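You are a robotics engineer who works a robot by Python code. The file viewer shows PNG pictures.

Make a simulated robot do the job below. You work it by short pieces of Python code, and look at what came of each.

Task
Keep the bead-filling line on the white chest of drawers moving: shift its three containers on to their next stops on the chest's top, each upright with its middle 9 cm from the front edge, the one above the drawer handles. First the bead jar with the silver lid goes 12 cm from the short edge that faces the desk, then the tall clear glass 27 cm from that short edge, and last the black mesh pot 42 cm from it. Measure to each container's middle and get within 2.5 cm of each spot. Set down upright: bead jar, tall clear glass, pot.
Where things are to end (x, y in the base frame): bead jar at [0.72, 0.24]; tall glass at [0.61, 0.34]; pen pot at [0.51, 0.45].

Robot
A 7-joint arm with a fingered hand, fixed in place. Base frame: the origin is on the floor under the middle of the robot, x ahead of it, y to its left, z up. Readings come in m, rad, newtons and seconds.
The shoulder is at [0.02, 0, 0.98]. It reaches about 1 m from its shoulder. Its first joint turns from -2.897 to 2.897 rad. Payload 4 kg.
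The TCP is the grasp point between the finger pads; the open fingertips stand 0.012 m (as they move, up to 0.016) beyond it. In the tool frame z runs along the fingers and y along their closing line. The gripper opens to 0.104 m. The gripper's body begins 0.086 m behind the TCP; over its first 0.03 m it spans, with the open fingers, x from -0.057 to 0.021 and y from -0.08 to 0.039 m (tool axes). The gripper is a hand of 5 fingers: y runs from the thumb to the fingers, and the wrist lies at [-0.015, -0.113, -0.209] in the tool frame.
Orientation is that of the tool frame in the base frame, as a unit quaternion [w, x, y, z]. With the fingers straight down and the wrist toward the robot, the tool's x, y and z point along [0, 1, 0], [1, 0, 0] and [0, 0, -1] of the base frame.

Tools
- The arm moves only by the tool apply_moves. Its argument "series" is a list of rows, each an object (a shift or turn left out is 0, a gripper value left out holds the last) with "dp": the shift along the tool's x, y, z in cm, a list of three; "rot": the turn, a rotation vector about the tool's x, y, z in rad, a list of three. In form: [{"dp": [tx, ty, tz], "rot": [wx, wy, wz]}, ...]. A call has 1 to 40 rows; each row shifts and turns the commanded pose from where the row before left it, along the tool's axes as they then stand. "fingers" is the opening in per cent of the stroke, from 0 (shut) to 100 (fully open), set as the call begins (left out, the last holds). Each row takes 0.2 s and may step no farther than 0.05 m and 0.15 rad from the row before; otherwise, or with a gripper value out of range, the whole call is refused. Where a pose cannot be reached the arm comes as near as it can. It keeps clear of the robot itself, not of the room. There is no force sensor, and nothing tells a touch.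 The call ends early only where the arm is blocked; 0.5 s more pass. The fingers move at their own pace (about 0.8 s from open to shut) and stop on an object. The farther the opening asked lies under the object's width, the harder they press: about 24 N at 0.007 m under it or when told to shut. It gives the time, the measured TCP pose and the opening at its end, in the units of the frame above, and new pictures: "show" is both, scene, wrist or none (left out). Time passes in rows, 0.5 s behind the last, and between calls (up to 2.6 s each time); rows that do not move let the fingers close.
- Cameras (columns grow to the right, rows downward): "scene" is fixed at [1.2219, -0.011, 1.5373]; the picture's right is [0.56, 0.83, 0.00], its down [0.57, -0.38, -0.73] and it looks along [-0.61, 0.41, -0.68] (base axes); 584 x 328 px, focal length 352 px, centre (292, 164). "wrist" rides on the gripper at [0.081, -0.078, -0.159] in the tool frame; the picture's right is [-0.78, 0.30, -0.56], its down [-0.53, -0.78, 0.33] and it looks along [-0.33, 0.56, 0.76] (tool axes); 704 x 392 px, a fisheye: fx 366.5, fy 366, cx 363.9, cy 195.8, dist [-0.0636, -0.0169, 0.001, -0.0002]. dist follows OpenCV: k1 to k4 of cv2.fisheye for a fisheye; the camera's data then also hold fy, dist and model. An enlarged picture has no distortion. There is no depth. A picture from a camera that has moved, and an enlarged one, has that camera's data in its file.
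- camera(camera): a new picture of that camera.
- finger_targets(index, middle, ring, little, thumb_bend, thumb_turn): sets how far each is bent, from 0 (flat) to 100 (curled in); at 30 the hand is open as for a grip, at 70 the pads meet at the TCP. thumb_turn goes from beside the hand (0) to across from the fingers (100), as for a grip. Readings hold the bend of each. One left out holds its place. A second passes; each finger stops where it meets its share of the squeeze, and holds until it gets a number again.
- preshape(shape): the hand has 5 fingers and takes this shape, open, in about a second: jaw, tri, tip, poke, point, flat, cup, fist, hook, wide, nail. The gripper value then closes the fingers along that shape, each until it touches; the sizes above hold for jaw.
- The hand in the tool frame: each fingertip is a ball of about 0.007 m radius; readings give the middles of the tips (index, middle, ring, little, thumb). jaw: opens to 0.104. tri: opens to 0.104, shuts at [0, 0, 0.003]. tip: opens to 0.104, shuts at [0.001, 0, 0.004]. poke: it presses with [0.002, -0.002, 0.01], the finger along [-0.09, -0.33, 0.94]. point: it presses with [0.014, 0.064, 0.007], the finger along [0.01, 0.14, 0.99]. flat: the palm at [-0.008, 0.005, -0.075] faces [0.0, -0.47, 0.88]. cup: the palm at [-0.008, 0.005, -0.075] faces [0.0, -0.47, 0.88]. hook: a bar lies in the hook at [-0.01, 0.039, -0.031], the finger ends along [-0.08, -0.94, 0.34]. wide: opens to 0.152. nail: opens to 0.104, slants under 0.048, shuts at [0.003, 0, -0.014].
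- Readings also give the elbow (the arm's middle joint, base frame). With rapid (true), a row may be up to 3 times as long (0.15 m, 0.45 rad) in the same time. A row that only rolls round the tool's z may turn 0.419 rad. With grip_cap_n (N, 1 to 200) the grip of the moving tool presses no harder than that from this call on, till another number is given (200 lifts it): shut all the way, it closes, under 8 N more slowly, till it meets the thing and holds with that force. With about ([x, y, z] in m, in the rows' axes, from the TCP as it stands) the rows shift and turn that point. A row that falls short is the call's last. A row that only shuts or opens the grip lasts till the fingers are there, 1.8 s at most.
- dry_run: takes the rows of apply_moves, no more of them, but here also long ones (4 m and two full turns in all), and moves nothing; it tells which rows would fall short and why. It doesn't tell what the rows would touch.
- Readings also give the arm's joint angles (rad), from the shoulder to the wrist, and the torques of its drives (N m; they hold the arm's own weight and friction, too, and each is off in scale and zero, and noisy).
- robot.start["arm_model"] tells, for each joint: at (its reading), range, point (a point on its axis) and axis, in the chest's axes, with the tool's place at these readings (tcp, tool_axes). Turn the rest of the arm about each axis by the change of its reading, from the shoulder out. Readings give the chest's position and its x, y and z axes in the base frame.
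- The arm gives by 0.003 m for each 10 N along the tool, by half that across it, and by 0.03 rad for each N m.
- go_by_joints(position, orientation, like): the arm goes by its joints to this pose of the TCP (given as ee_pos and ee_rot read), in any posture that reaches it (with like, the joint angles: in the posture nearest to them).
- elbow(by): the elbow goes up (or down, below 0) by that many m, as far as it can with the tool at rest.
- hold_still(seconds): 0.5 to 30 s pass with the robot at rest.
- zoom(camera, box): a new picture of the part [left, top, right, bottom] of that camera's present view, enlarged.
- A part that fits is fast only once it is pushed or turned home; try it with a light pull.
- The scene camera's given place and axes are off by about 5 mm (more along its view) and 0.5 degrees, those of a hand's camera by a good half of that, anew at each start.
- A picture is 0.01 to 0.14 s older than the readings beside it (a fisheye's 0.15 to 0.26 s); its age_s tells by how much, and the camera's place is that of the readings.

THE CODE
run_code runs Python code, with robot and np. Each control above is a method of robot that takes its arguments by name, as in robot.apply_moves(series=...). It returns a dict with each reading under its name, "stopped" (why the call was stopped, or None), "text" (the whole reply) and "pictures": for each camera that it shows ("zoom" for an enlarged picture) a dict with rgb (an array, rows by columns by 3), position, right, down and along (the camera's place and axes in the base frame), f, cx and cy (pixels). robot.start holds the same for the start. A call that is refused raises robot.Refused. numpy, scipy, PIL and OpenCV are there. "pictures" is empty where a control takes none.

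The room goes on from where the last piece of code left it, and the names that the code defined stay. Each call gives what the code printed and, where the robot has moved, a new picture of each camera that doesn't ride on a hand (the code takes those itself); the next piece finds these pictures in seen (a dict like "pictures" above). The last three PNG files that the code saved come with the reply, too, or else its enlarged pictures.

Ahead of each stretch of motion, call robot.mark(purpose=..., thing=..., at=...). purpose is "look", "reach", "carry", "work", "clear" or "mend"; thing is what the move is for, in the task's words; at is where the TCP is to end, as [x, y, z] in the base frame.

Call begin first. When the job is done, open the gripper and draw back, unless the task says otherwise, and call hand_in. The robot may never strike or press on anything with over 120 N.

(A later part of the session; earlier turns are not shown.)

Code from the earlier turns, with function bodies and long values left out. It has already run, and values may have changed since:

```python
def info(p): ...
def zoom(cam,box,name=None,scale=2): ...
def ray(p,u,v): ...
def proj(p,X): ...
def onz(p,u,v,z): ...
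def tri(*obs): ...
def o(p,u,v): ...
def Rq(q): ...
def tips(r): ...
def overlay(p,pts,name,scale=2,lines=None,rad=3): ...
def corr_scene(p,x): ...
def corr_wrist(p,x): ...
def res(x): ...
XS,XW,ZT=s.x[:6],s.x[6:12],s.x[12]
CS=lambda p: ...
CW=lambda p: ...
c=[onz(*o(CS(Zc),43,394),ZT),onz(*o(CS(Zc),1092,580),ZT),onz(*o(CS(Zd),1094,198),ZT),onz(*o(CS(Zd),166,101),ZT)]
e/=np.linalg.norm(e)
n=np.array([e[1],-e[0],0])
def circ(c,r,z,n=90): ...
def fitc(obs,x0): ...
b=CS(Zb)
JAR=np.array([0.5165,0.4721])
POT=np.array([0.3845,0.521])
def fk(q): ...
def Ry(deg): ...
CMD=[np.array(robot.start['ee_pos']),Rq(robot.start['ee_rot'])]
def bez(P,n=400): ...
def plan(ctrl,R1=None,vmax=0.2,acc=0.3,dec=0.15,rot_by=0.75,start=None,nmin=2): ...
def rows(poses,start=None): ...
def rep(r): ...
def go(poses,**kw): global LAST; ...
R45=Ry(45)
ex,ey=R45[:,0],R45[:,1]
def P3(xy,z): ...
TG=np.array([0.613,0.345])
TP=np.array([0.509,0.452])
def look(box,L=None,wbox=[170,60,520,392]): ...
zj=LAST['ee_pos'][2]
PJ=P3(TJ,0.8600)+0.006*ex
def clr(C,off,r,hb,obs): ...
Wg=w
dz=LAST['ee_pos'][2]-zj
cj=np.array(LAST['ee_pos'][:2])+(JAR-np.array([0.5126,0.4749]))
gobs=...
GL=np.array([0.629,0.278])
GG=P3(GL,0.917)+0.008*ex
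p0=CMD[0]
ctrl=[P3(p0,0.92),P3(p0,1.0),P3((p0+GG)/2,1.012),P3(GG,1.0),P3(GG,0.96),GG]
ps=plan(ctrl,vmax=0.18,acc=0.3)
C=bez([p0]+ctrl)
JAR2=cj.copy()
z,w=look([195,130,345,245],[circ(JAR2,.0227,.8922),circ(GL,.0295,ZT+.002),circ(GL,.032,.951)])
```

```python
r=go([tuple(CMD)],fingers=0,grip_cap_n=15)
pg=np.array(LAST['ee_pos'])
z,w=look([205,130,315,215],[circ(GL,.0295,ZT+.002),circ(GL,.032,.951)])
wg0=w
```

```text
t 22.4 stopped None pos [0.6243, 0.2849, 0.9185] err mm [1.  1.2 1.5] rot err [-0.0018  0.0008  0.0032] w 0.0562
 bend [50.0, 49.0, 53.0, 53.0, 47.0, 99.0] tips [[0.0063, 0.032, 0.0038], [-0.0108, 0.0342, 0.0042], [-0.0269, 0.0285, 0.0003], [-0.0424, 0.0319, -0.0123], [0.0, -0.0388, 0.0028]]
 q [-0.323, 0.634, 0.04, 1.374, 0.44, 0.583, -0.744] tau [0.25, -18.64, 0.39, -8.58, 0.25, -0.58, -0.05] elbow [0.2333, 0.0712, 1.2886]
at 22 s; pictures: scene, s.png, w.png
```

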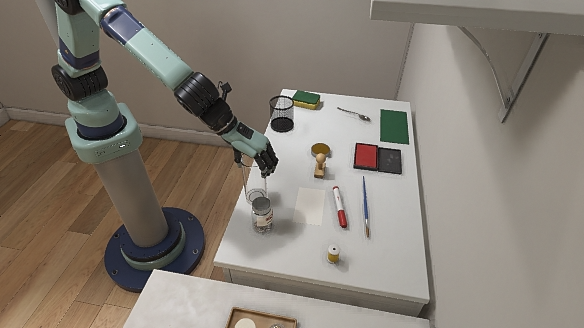

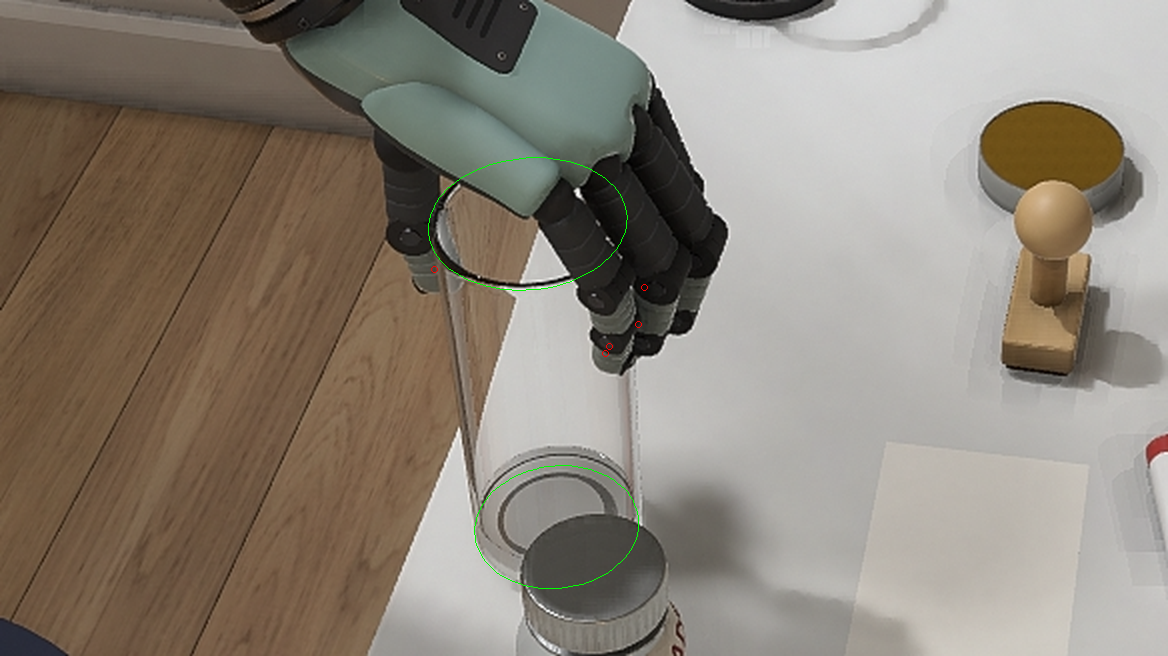

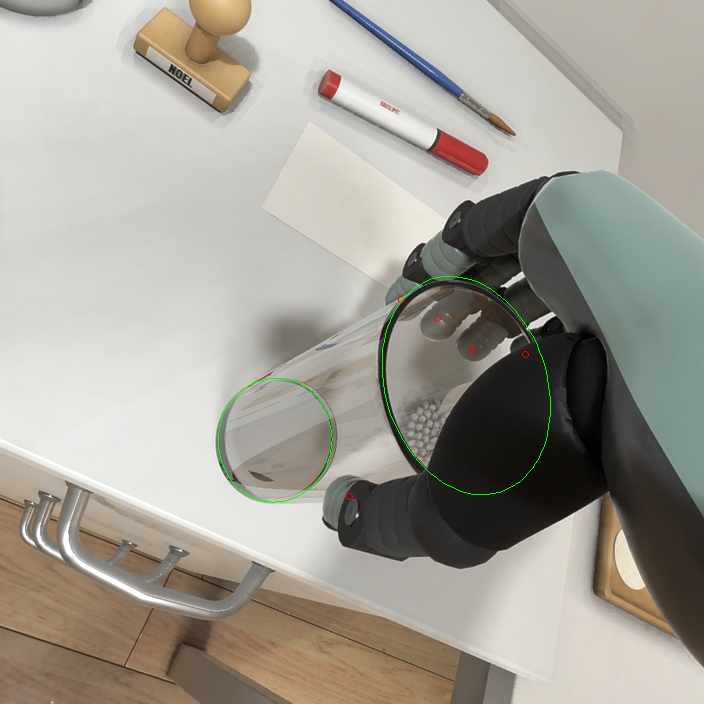

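```python
p0=CMD[0].copy()
PG=P3(TG+(pg[:2]-GL)-np.array([0.0007,0.0007]),0.9168)
robot.mark(purpose='carry',thing='tall clear glass',at=[float(x) for x in PG])
ps=plan([P3(p0,0.945),P3(p0*.8+PG*.2,0.962),P3(p0*.15+PG*.85,0.962),P3(PG,0.948),P3(PG,0.930)],vmax=0.1,acc=0.15,dec=0.1)
r=go(ps)
d=np.array(LAST['ee_pos'])-pg
z,w=look([215,115,335,210],[circ(GL+d[:2],.0295,ZT+.002+d[2]),circ(GL+d[:2],.032,.951+d[2])])
```

```text
t 24.8 stopped None pos [0.6079, 0.3511, 0.9295] err mm [ 0.3 -0.1 -0.5] rot err [0.0008 0.0018 0.0032] w 0.0508
 bend [52.0, 50.0, 54.0, 56.0, 51.0, 100.0] tips [[0.0058, 0.0308, 0.0045], [-0.0121, 0.033, 0.0042], [-0.0269, 0.0273, 0.0004], [-0.0432, 0.028, -0.0128], [-0.0002, -0.0367, 0.0035]]
 q [-0.469, 0.646, -0.005, 1.314, 0.36, 0.592, -0.562] tau [0.29, -20.87, 0.48, -10.35, 0.41, -1.03, -0.07] elbow [0.2225, 0.1048, 1.2845]
at 25 s; pictures: scene, s.png, w.png
```

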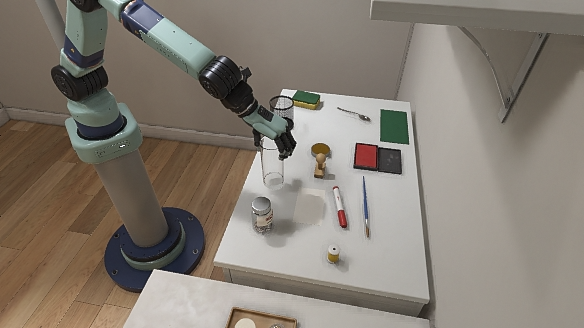

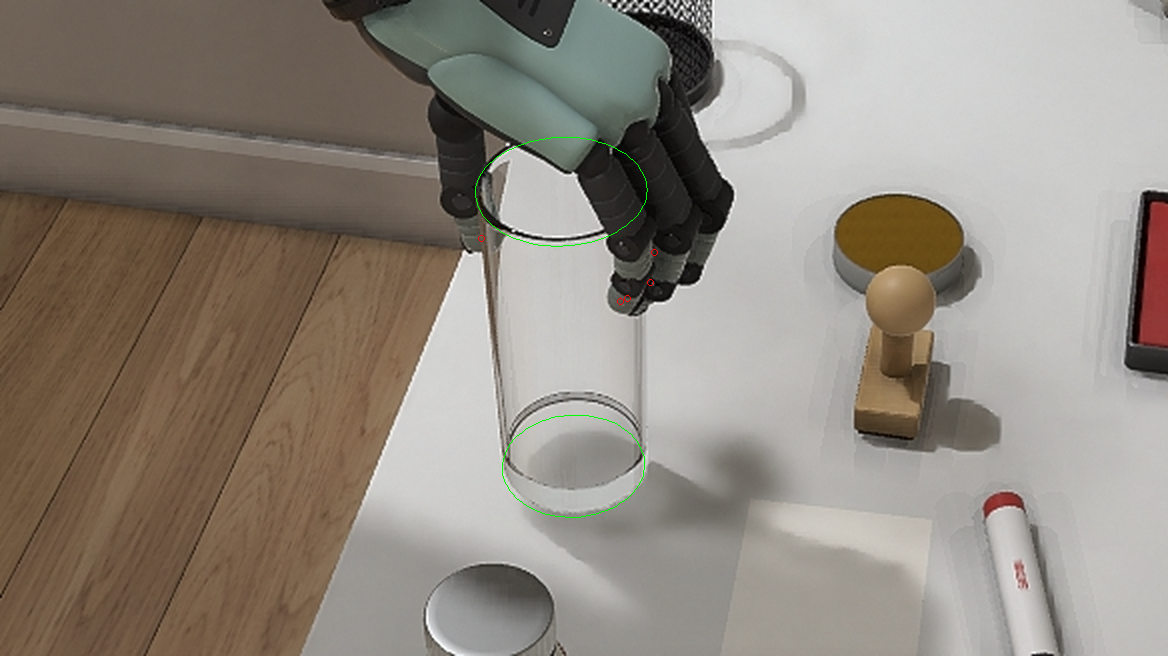

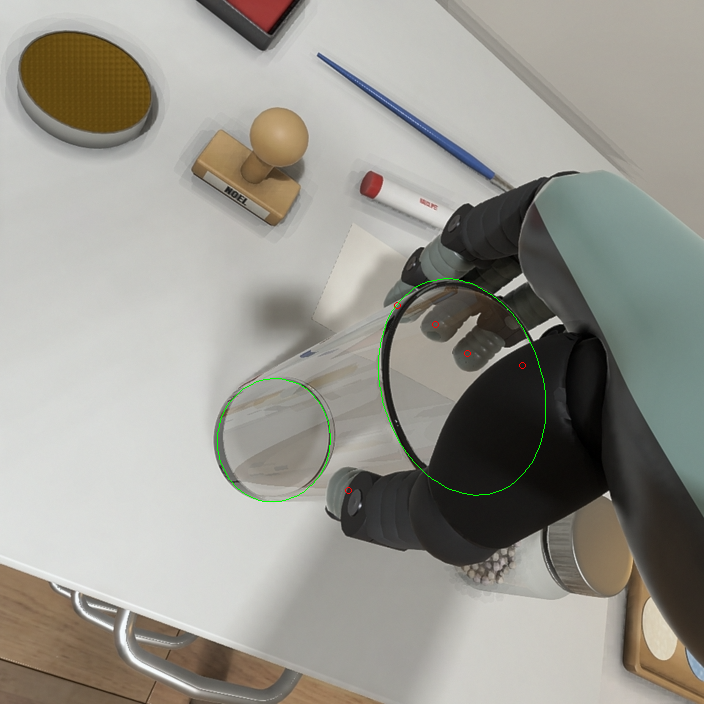

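```python
r=go(plan([P3(PG,0.923),PG],acc=0.08,dec=0.05))
d=np.array(LAST['ee_pos'])-pg; print(d)
z,w=look([225,125,325,200],[circ(GL+d[:2],.0295,ZT+.002),circ(GL+d[:2],.032,.951)])
```

```text
t 26.2 stopped None pos [0.608, 0.3518, 0.9175] err mm [0.4 0.6 0.7] rot err [0.0008 0.0018 0.0032] w 0.0508
 bend [52.0, 50.0, 54.0, 56.0, 51.0, 100.0] tips [[0.0058, 0.0308, 0.0045], [-0.0118, 0.0334, 0.0043], [-0.0269, 0.0273, 0.0004], [-0.0432, 0.028, -0.0128], [-0.0002, -0.0367, 0.0035]]
 q [-0.463, 0.66, 0.003, 1.328, 0.365, 0.564, -0.574] tau [-0.2, -20.67, -0.13, -9.99, 0.14, -0.81, -0.01] elbow [0.2296, 0.1038, 1.2787]
[-0.0163  0.0669 -0.001 ]
at 26 s; pictures: scene, s.png, w.png
```

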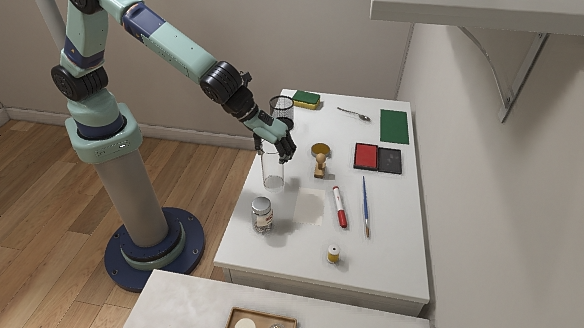

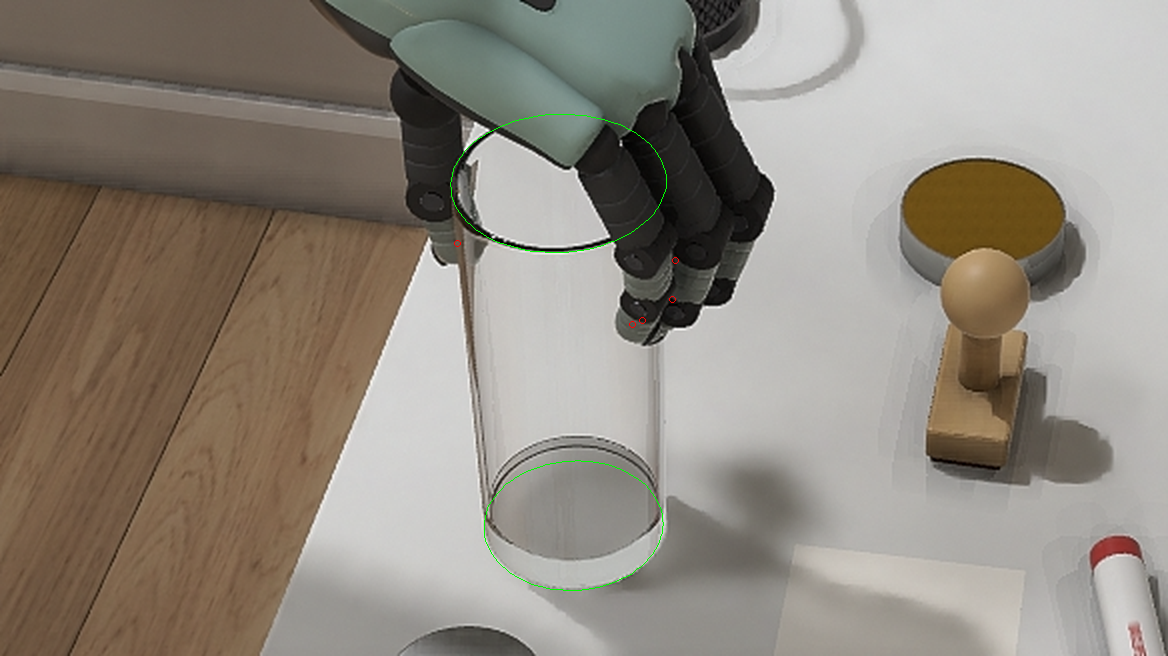

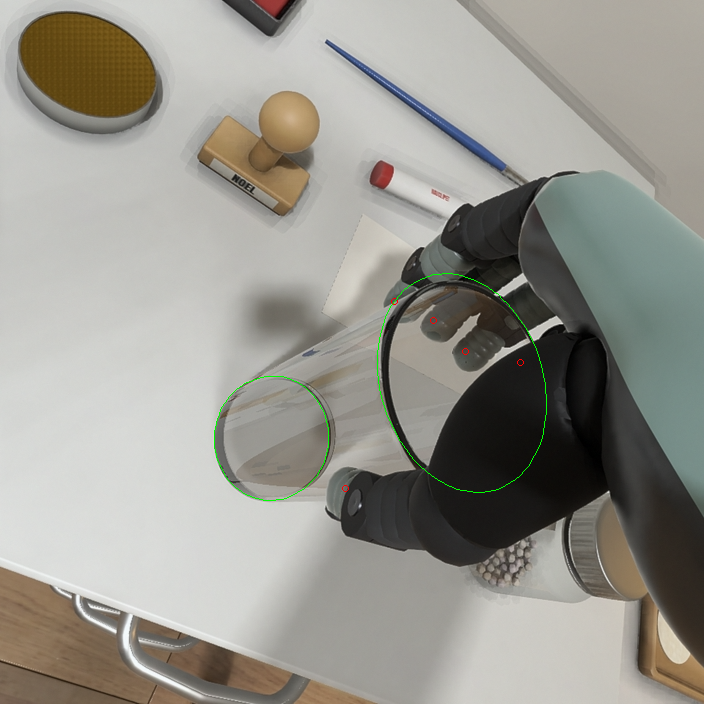

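```python
PG[2]-=0.0016
r=go([(PG.copy(),R45)])
GL2=GL+np.array(LAST['ee_pos'][:2])-pg[:2]
robot.mark(purpose='clear',thing='tall clear glass',at=[float(x) for x in CMD[0]])
r=go([tuple(CMD)],fingers=100)
z,w=look([225,125,325,200],[circ(GL2,.0295,ZT+.002),circ(GL2,.032,.951)]); print(GL2)
```

```text
t 26.6 stopped None pos [0.6081, 0.3519, 0.9175] err mm [0.5 0.7 2.3] rot err [-0.0018  0.0008  0.0032] w 0.0509
 bend [52.0, 50.0, 55.0, 56.0, 50.0, 100.0] tips [[0.0058, 0.0308, 0.0045], [-0.0118, 0.0334, 0.0043], [-0.0276, 0.0268, -0.0003], [-0.0432, 0.028, -0.0128], [-0.0002, -0.0367, 0.0035]]
 q [-0.463, 0.66, 0.003, 1.328, 0.365, 0.564, -0.574] tau [0.01, -18.85, 0.35, -9.26, 0.16, -0.93, -0.04] elbow [0.2296, 0.1038, 1.2787]
t 31.8 stopped None pos [0.6077, 0.3515, 0.9156] err mm [0.1 0.3 0.4] rot err [-0.0018  0.0008  0.0032] w 0.0955
 bend [31.0, 30.0, 30.0, 31.0, 34.0, 97.0] tips [[0.0065, 0.0588, 0.0028], [-0.0113, 0.0589, 0.0041], [-0.0283, 0.0586, -0.0004], [-0.0426, 0.055, -0.019], [0.0007, -0.0598, 0.0006]]
 q [-0.463, 0.661, 0.003, 1.328, 0.365, 0.56, -0.576] tau [-0.22, -19.37, 0.19, -9.1, 0.22, -0.7, -0.02] elbow [0.2296, 0.1038, 1.2787]
[0.6128 0.345 ]
at 32 s; pictures: scene, s.png, w.png
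```

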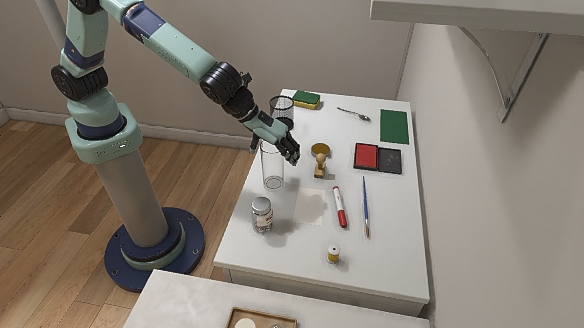

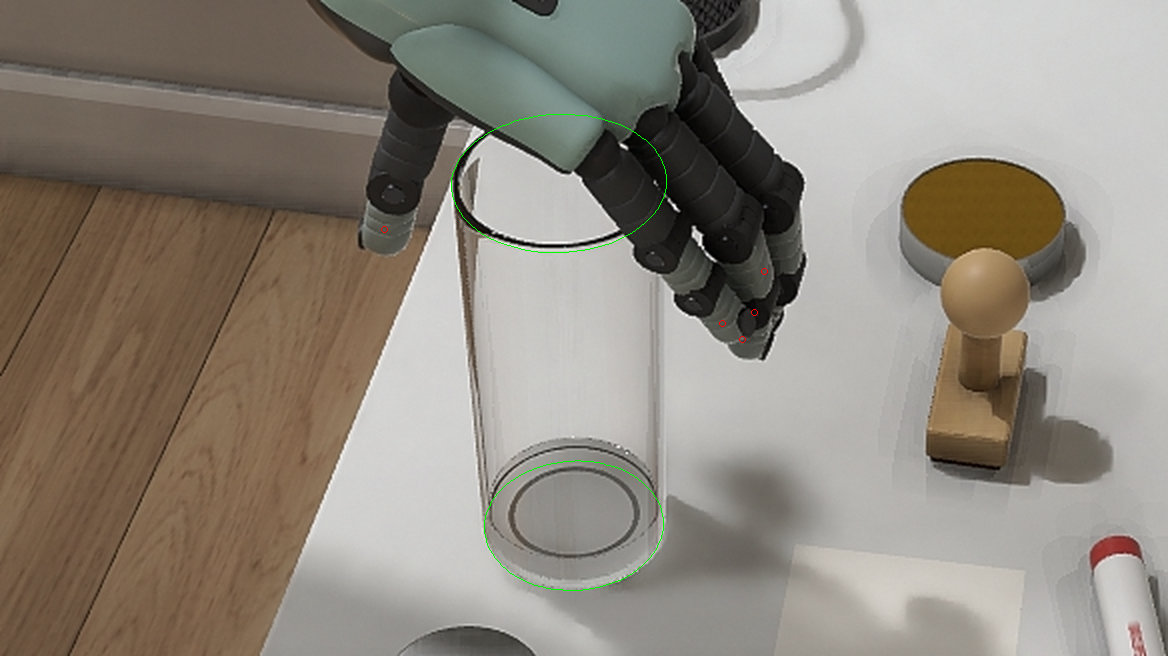

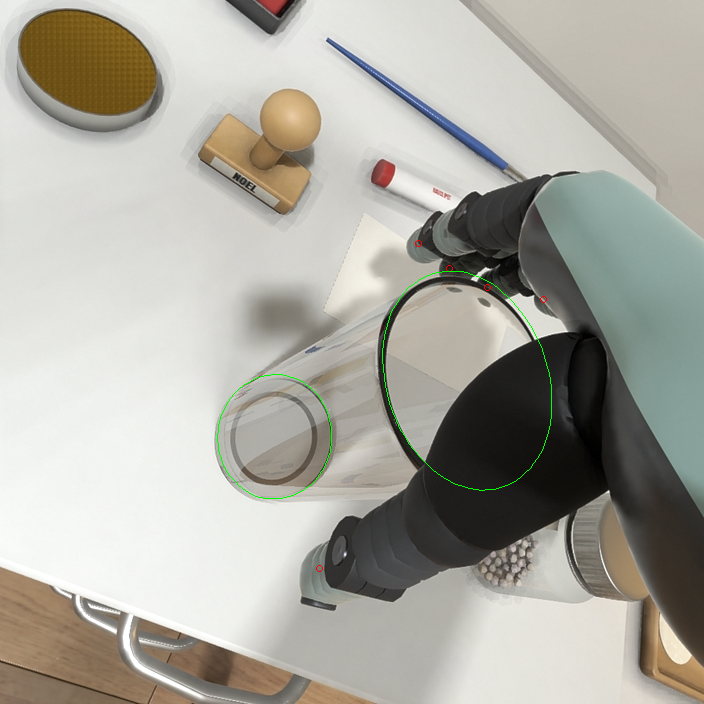

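```python
GP=P3(POT,0.871)+0.009*ex
p0=CMD[0].copy()
ctrl=[P3(p0,0.96),P3(p0,1.005),P3(p0*.6+GP*.4,1.005),P3(GP,0.985),P3(GP,0.945),P3(GP,0.91),GP]
ps=plan(ctrl,vmax=0.2,acc=0.3,dec=0.12)
C=bez([p0]+ctrl)
for t in LAST['fingertips']:
    off=R45@np.array(t); print(clr(C,off,.008,-off[2]+.008,[(GL2,.032,.952),(POT,.041,.9)]))
dr=robot.dry_run(series=rows(ps))['text']; print(len(ps),dr)
if 'every row is in reach' in dr:
    robot.mark(purpose='reach',thing='black mesh pot',at=[float(x) for x in GP])
    r=go(ps)
    z,w=look([225,70,345,160],[circ(POT,.0407,.899),circ(POT,.0407,ZT+.002)])
```

```text
[0.0213 0.0118]
[0.0194 0.0099]
[0.0221 0.0127]
[0.0254 0.0155]
[0.0197 0.0116]
17 every row is in reach
fingertips at the last pose, as now bent (base frame): [[0.415, 0.573, 0.868], [0.428, 0.562, 0.867], [0.44, 0.55, 0.871], [0.449, 0.537, 0.89], [0.336, 0.485, 0.87]]
t 38.1 stopped None pos [0.3784, 0.5275, 0.872] err mm [0.3 0.1 1. ] rot err [-0.0018  0.0008  0.0032] w 0.0955
 bend [31.0, 30.0, 30.0, 31.0, 34.0, 97.0] tips [[0.0065, 0.0588, 0.0028], [-0.0113, 0.0589, 0.0041], [-0.0283, 0.0586, -0.0004], [-0.0426, 0.055, -0.019], [0.0007, -0.0598, 0.0006]]
 q [-1.148, 0.597, -0.225, 1.588, -0.005, 0.333, 0.218] tau [-0.63, -17.37, -1.54, -7.85, -0.12, -0.95, -0.01] elbow [0.1088, 0.1941, 1.2961]
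at 38 s; pictures: scene, s.png, w.png
```

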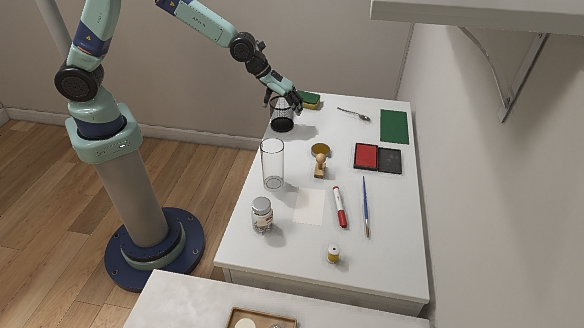

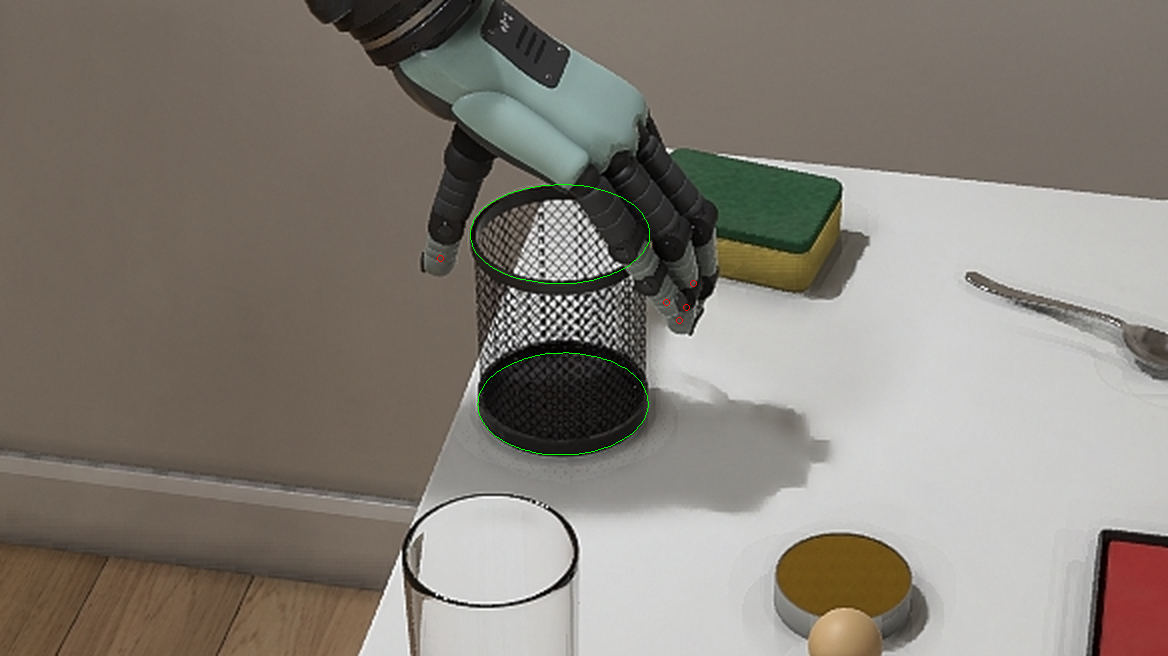

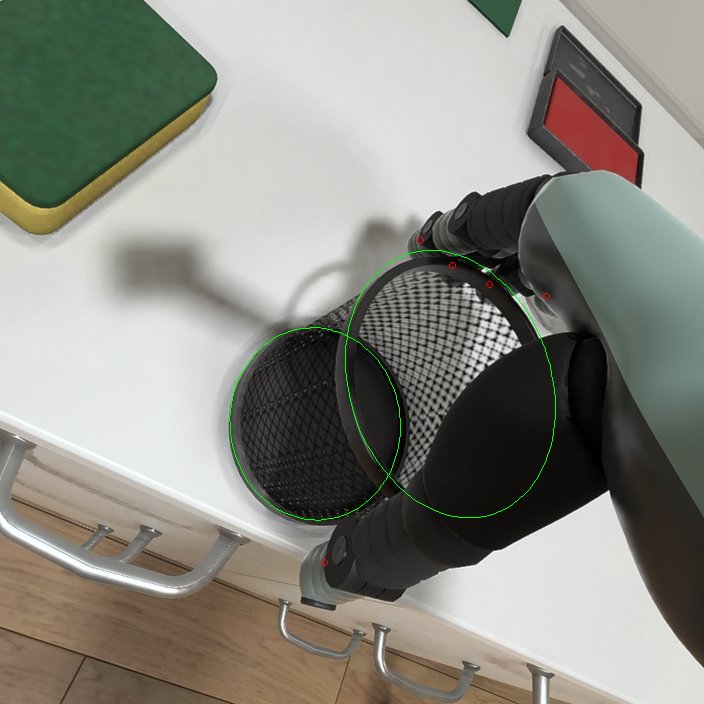

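```python
r=go([tuple(CMD)],fingers=0,grip_cap_n=12)
pp=np.array(LAST['ee_pos'])
z,w=look([235,70,335,145],[circ(POT,.0407,.899),circ(POT,.0407,ZT+.002)])
```

```text
t 41.8 stopped None pos [0.3785, 0.5275, 0.8723] err mm [0.4 0.1 1.3] rot err [-0.0018  0.0008  0.0032] w 0.0705
 bend [44.0, 42.0, 45.0, 45.0, 43.0, 99.0] tips [[0.0066, 0.0411, 0.004], [-0.0104, 0.0447, 0.0035], [-0.028, 0.0405, 0.0004], [-0.0422, 0.0414, -0.0119], [-0.0002, -0.045, 0.003]]
 q [-1.148, 0.597, -0.225, 1.588, -0.005, 0.335, 0.218] tau [-0.23, -17.7, -1.16, -8.02, -0.11, -0.96, -0.03] elbow [0.1056, 0.1971, 1.2955]
at 42 s; pictures: scene, s.png, w.png
```

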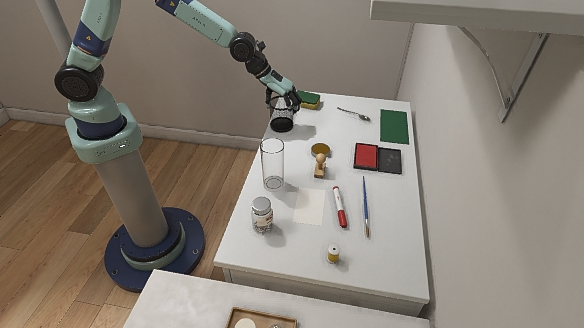

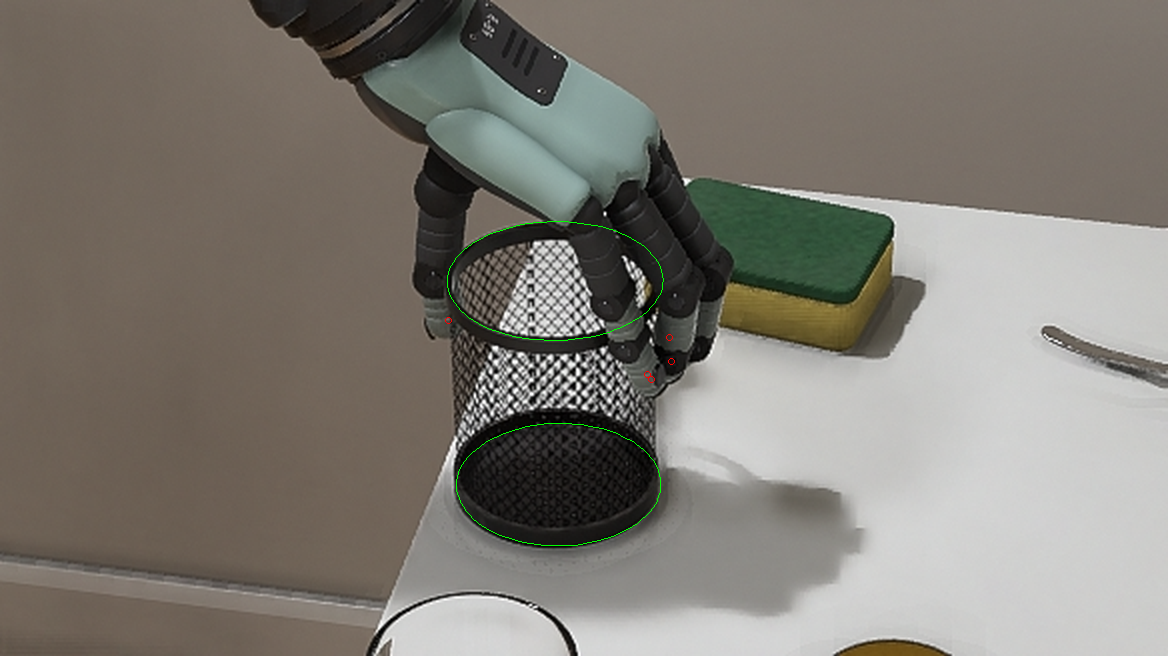

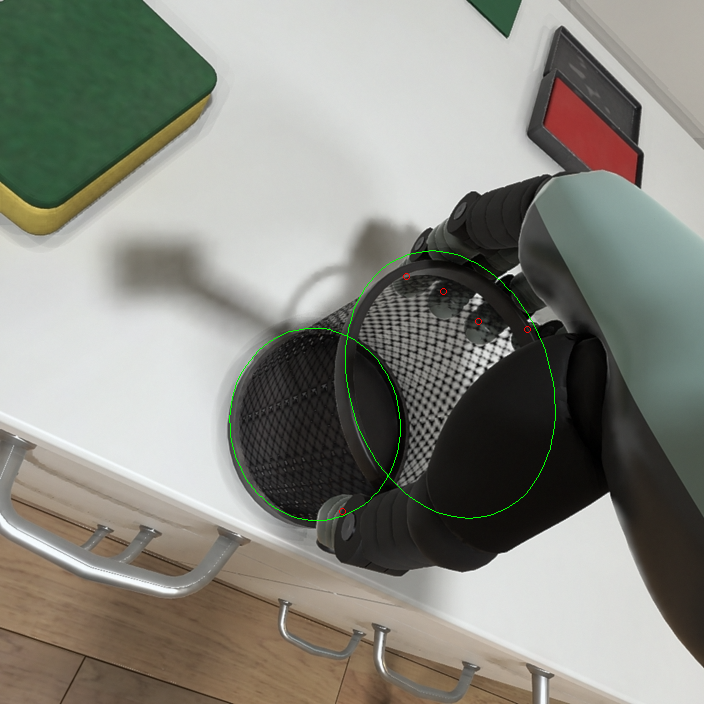

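```python
p0=CMD[0].copy()
PP=P3(TP+(p0[:2]-POT)+0.001*ey[:2],0.8695)
robot.mark(purpose='carry',thing='black mesh pot',at=[float(x) for x in PP])
ps=plan([P3(p0,0.90),P3(p0*.85+PP*.15,0.922),P3(p0*.12+PP*.88,0.922),P3(PP,0.905),P3(PP,0.885),PP],vmax=0.14,acc=0.2,dec=0.06)
dr=robot.dry_run(series=rows(ps))['text']; print(len(ps),dr)
if 'every row is in reach' in dr:
    r=go(ps)
    d=np.array(LAST['ee_pos'])-pp; print(d); POT2=POT+d[:2]
    z,w=look([240,95,350,180],[circ(POT2,.0407,.899),circ(POT2,.0407,ZT+.002)])
```

```text
15 every row is in reach
fingertips at the last pose, as now bent (base frame): [[0.529, 0.493, 0.866], [0.543, 0.483, 0.866], [0.552, 0.468, 0.87], [0.563, 0.459, 0.882], [0.472, 0.428, 0.867]]
t 45.1 stopped None pos [0.5034, 0.4593, 0.8718] err mm [0.1 0.2 2.3] rot err [-0.0018  0.0008  0.0032] w 0.069
 bend [44.0, 42.0, 45.0, 45.0, 44.0, 99.0] tips [[0.0066, 0.0411, 0.004], [-0.0104, 0.0447, 0.0035], [-0.028, 0.0405, 0.0004], [-0.0425, 0.0416, -0.0121], [0.0, -0.043, 0.003]]
 q [-0.75, 0.656, -0.035, 1.471, 0.157, 0.374, -0.187] tau [0.4, -17.12, 0.17, -8.02, -0.02, -0.85, -0.06] elbow [0.1915, 0.1625, 1.2838]
[ 0.1249 -0.0682 -0.0005]
at 45 s; pictures: scene, s.png, w.png
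```

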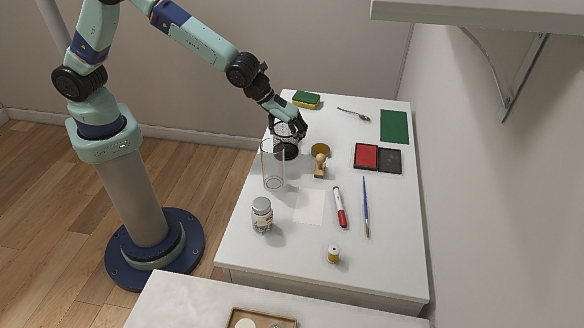

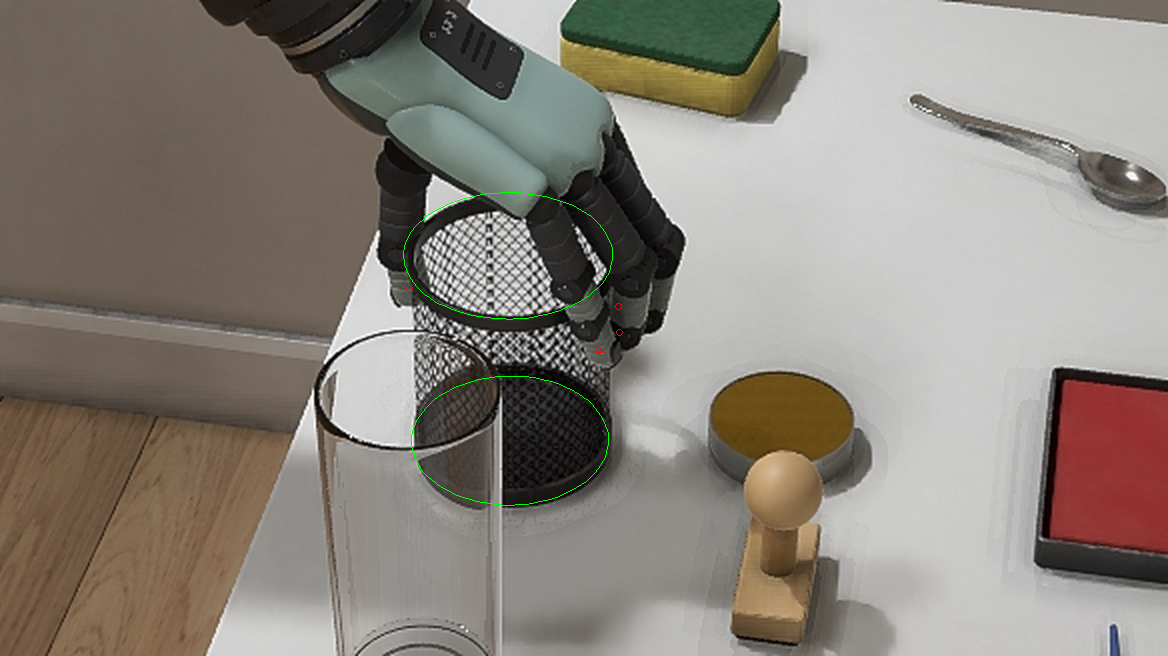

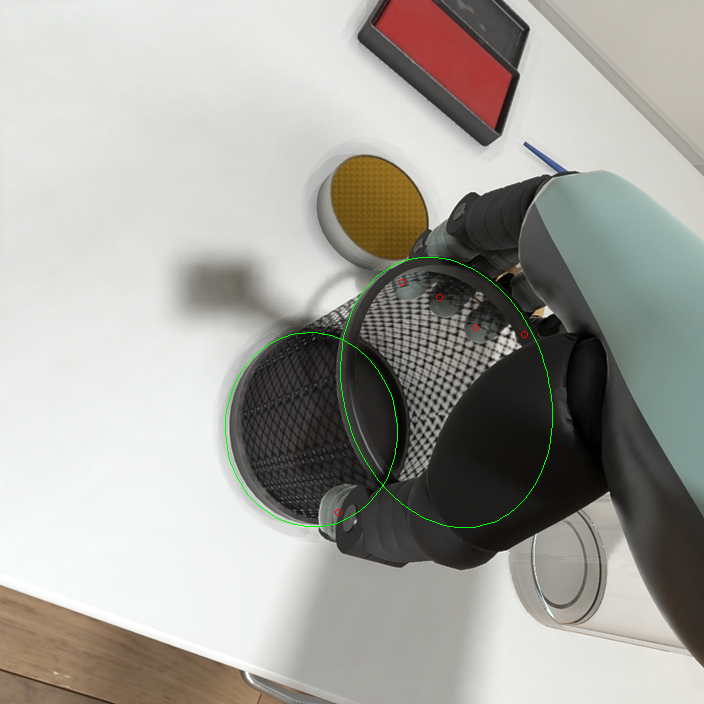

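```python
p0=CMD[0].copy()
END=np.array([0.42,0.43,1.03])
robot.mark(purpose='clear',thing='black mesh pot',at=[float(x) for x in END])
r=go([tuple(CMD)],fingers=100)
ctrl=[P3(p0,0.92),P3(p0,0.96),P3(p0,1.01),END]
ps=plan(ctrl,vmax=0.18,acc=0.2,dec=0.2)
C=bez([p0]+ctrl)
cl=np.array([clr(C,R45@np.array(t),.008,-(R45@np.array(t))[2]+.008,[(GL2,.032,.952),(POT2,.041,.9)]) for t in LAST['fingertips']]); print(cl)
if cl.min()>0.005 and LAST['gripper_width']>0.09:
    r=go(ps)
L=[circ(POT2,.0407,.899),circ(POT2,.0407,ZT+.002),circ(GL2,.0295,ZT+.002),circ(GL2,.032,.951),circ(JAR2,.0227,.8922),circ(JAR2,.027,ZT+.004)]
z,w=look([200,110,360,245],L,wbox=[150,20,560,392])
zf=CS(zoom('scene',[200,70,440,320],'zf.png'))
```

```text
t 46.4 stopped None pos [0.5041, 0.4603, 0.8687] err mm [ 0.8  1.2 -0.8] rot err [-0.0018  0.0008  0.0032] w 0.1028
 bend [31.0, 30.0, 30.0, 30.0, 30.0, 97.0] tips [[0.0064, 0.0575, 0.0029], [-0.011, 0.0588, 0.0045], [-0.0278, 0.0598, -0.0002], [-0.0434, 0.0564, -0.019], [-0.0002, -0.0593, 0.0009]]
 q [-0.749, 0.658, -0.033, 1.471, 0.157, 0.37, -0.187] tau [-0.24, -19.3, -0.11, -8.44, -0.01, -0.82, 0.01] elbow [0.1869, 0.1603, 1.2781]
[[0.1353 0.0106]
 [0.1196 0.01  ]
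 [0.1047 0.0139]
 [0.0893 0.0173]
 [0.1275 0.0108]]
t 49.1 stopped None pos [0.4187, 0.4306, 1.0306] err mm [-1.3  0.6  0.6] rot err [-0.0018  0.0008  0.0032] w 0.1028
 bend [31.0, 30.0, 30.0, 30.0, 30.0, 97.0] tips [[0.0064, 0.0575, 0.0029], [-0.011, 0.0588, 0.0045], [-0.0278, 0.0598, -0.0002], [-0.0434, 0.0564, -0.019], [0.0005, -0.0603, 0.0008]]
 q [-0.869, 0.29, -0.089, 1.562, 0.038, 0.646, -0.019] tau [-0.47, -13.28, -0.05, -9.49, -0.11, -0.96, 0.02] elbow [0.0916, 0.086, 1.3449]
at 49 s; pictures: scene, s.png, w.png, zf.png
```

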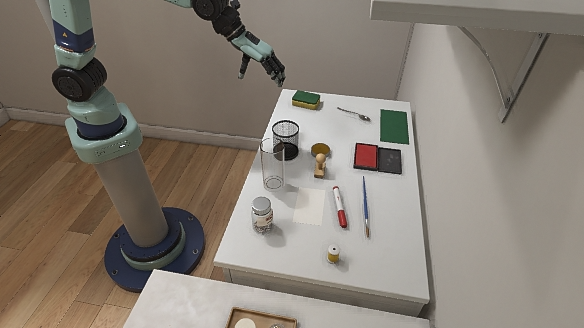

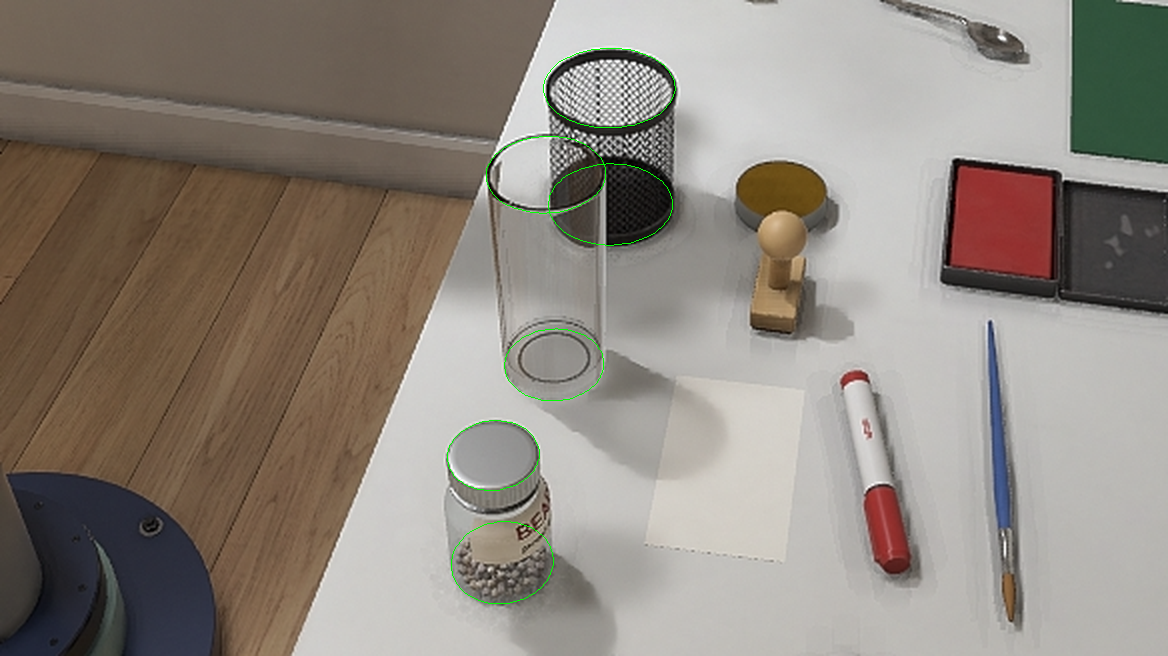

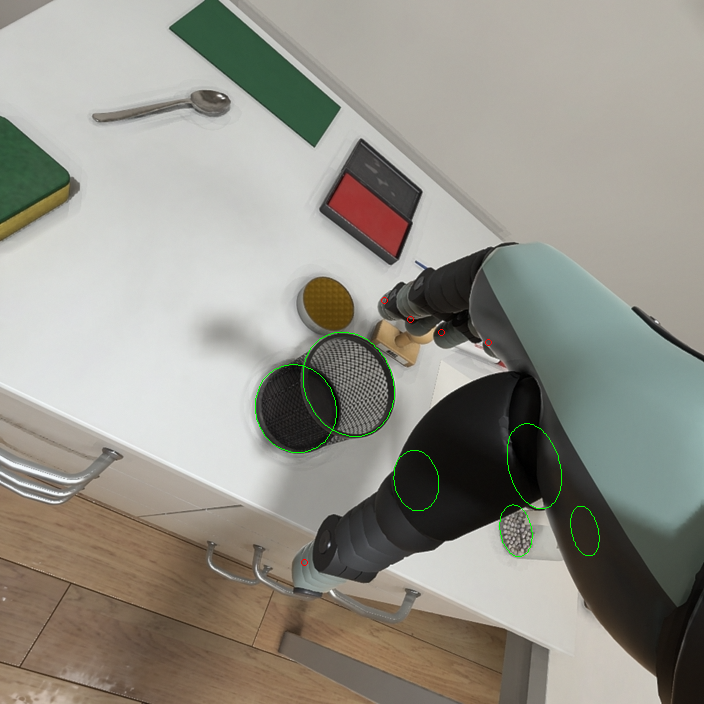

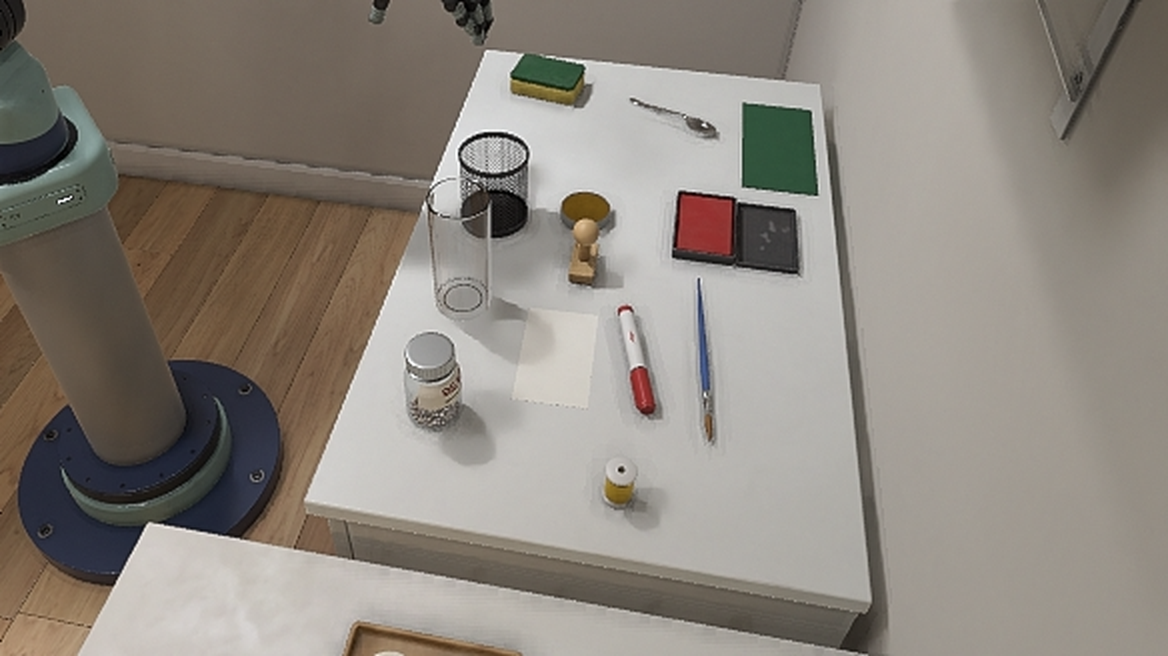

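```python
for nm,(u,v),h,t in (('jar',(493,455),.8922,(.72,.24)),('glass',(546,173),.951,(.61,.34)),('pot',(611,88),.899,(.51,.45))):
    X=onz(z,u/2,v/2,h); d=X-c[0]
    print(nm,X[:2],'short edge %.3f front edge %.3f off given %.3f'%(d[:2]@e[:2],d[:2]@n[:2],np.linalg.norm(X[:2]-t)))
```

```text
jar [0.7221 0.2443] short edge 0.120 front edge 0.090 off given 0.005
glass [0.6122 0.3453] short edge 0.269 front edge 0.085 off given 0.006
pot [0.5107 0.4531] short edge 0.417 front edge 0.090 off given 0.003
at 49 s; pictures: none, as the robot has not moved
```

Request:
hand_in()

```text
Handed in.
```

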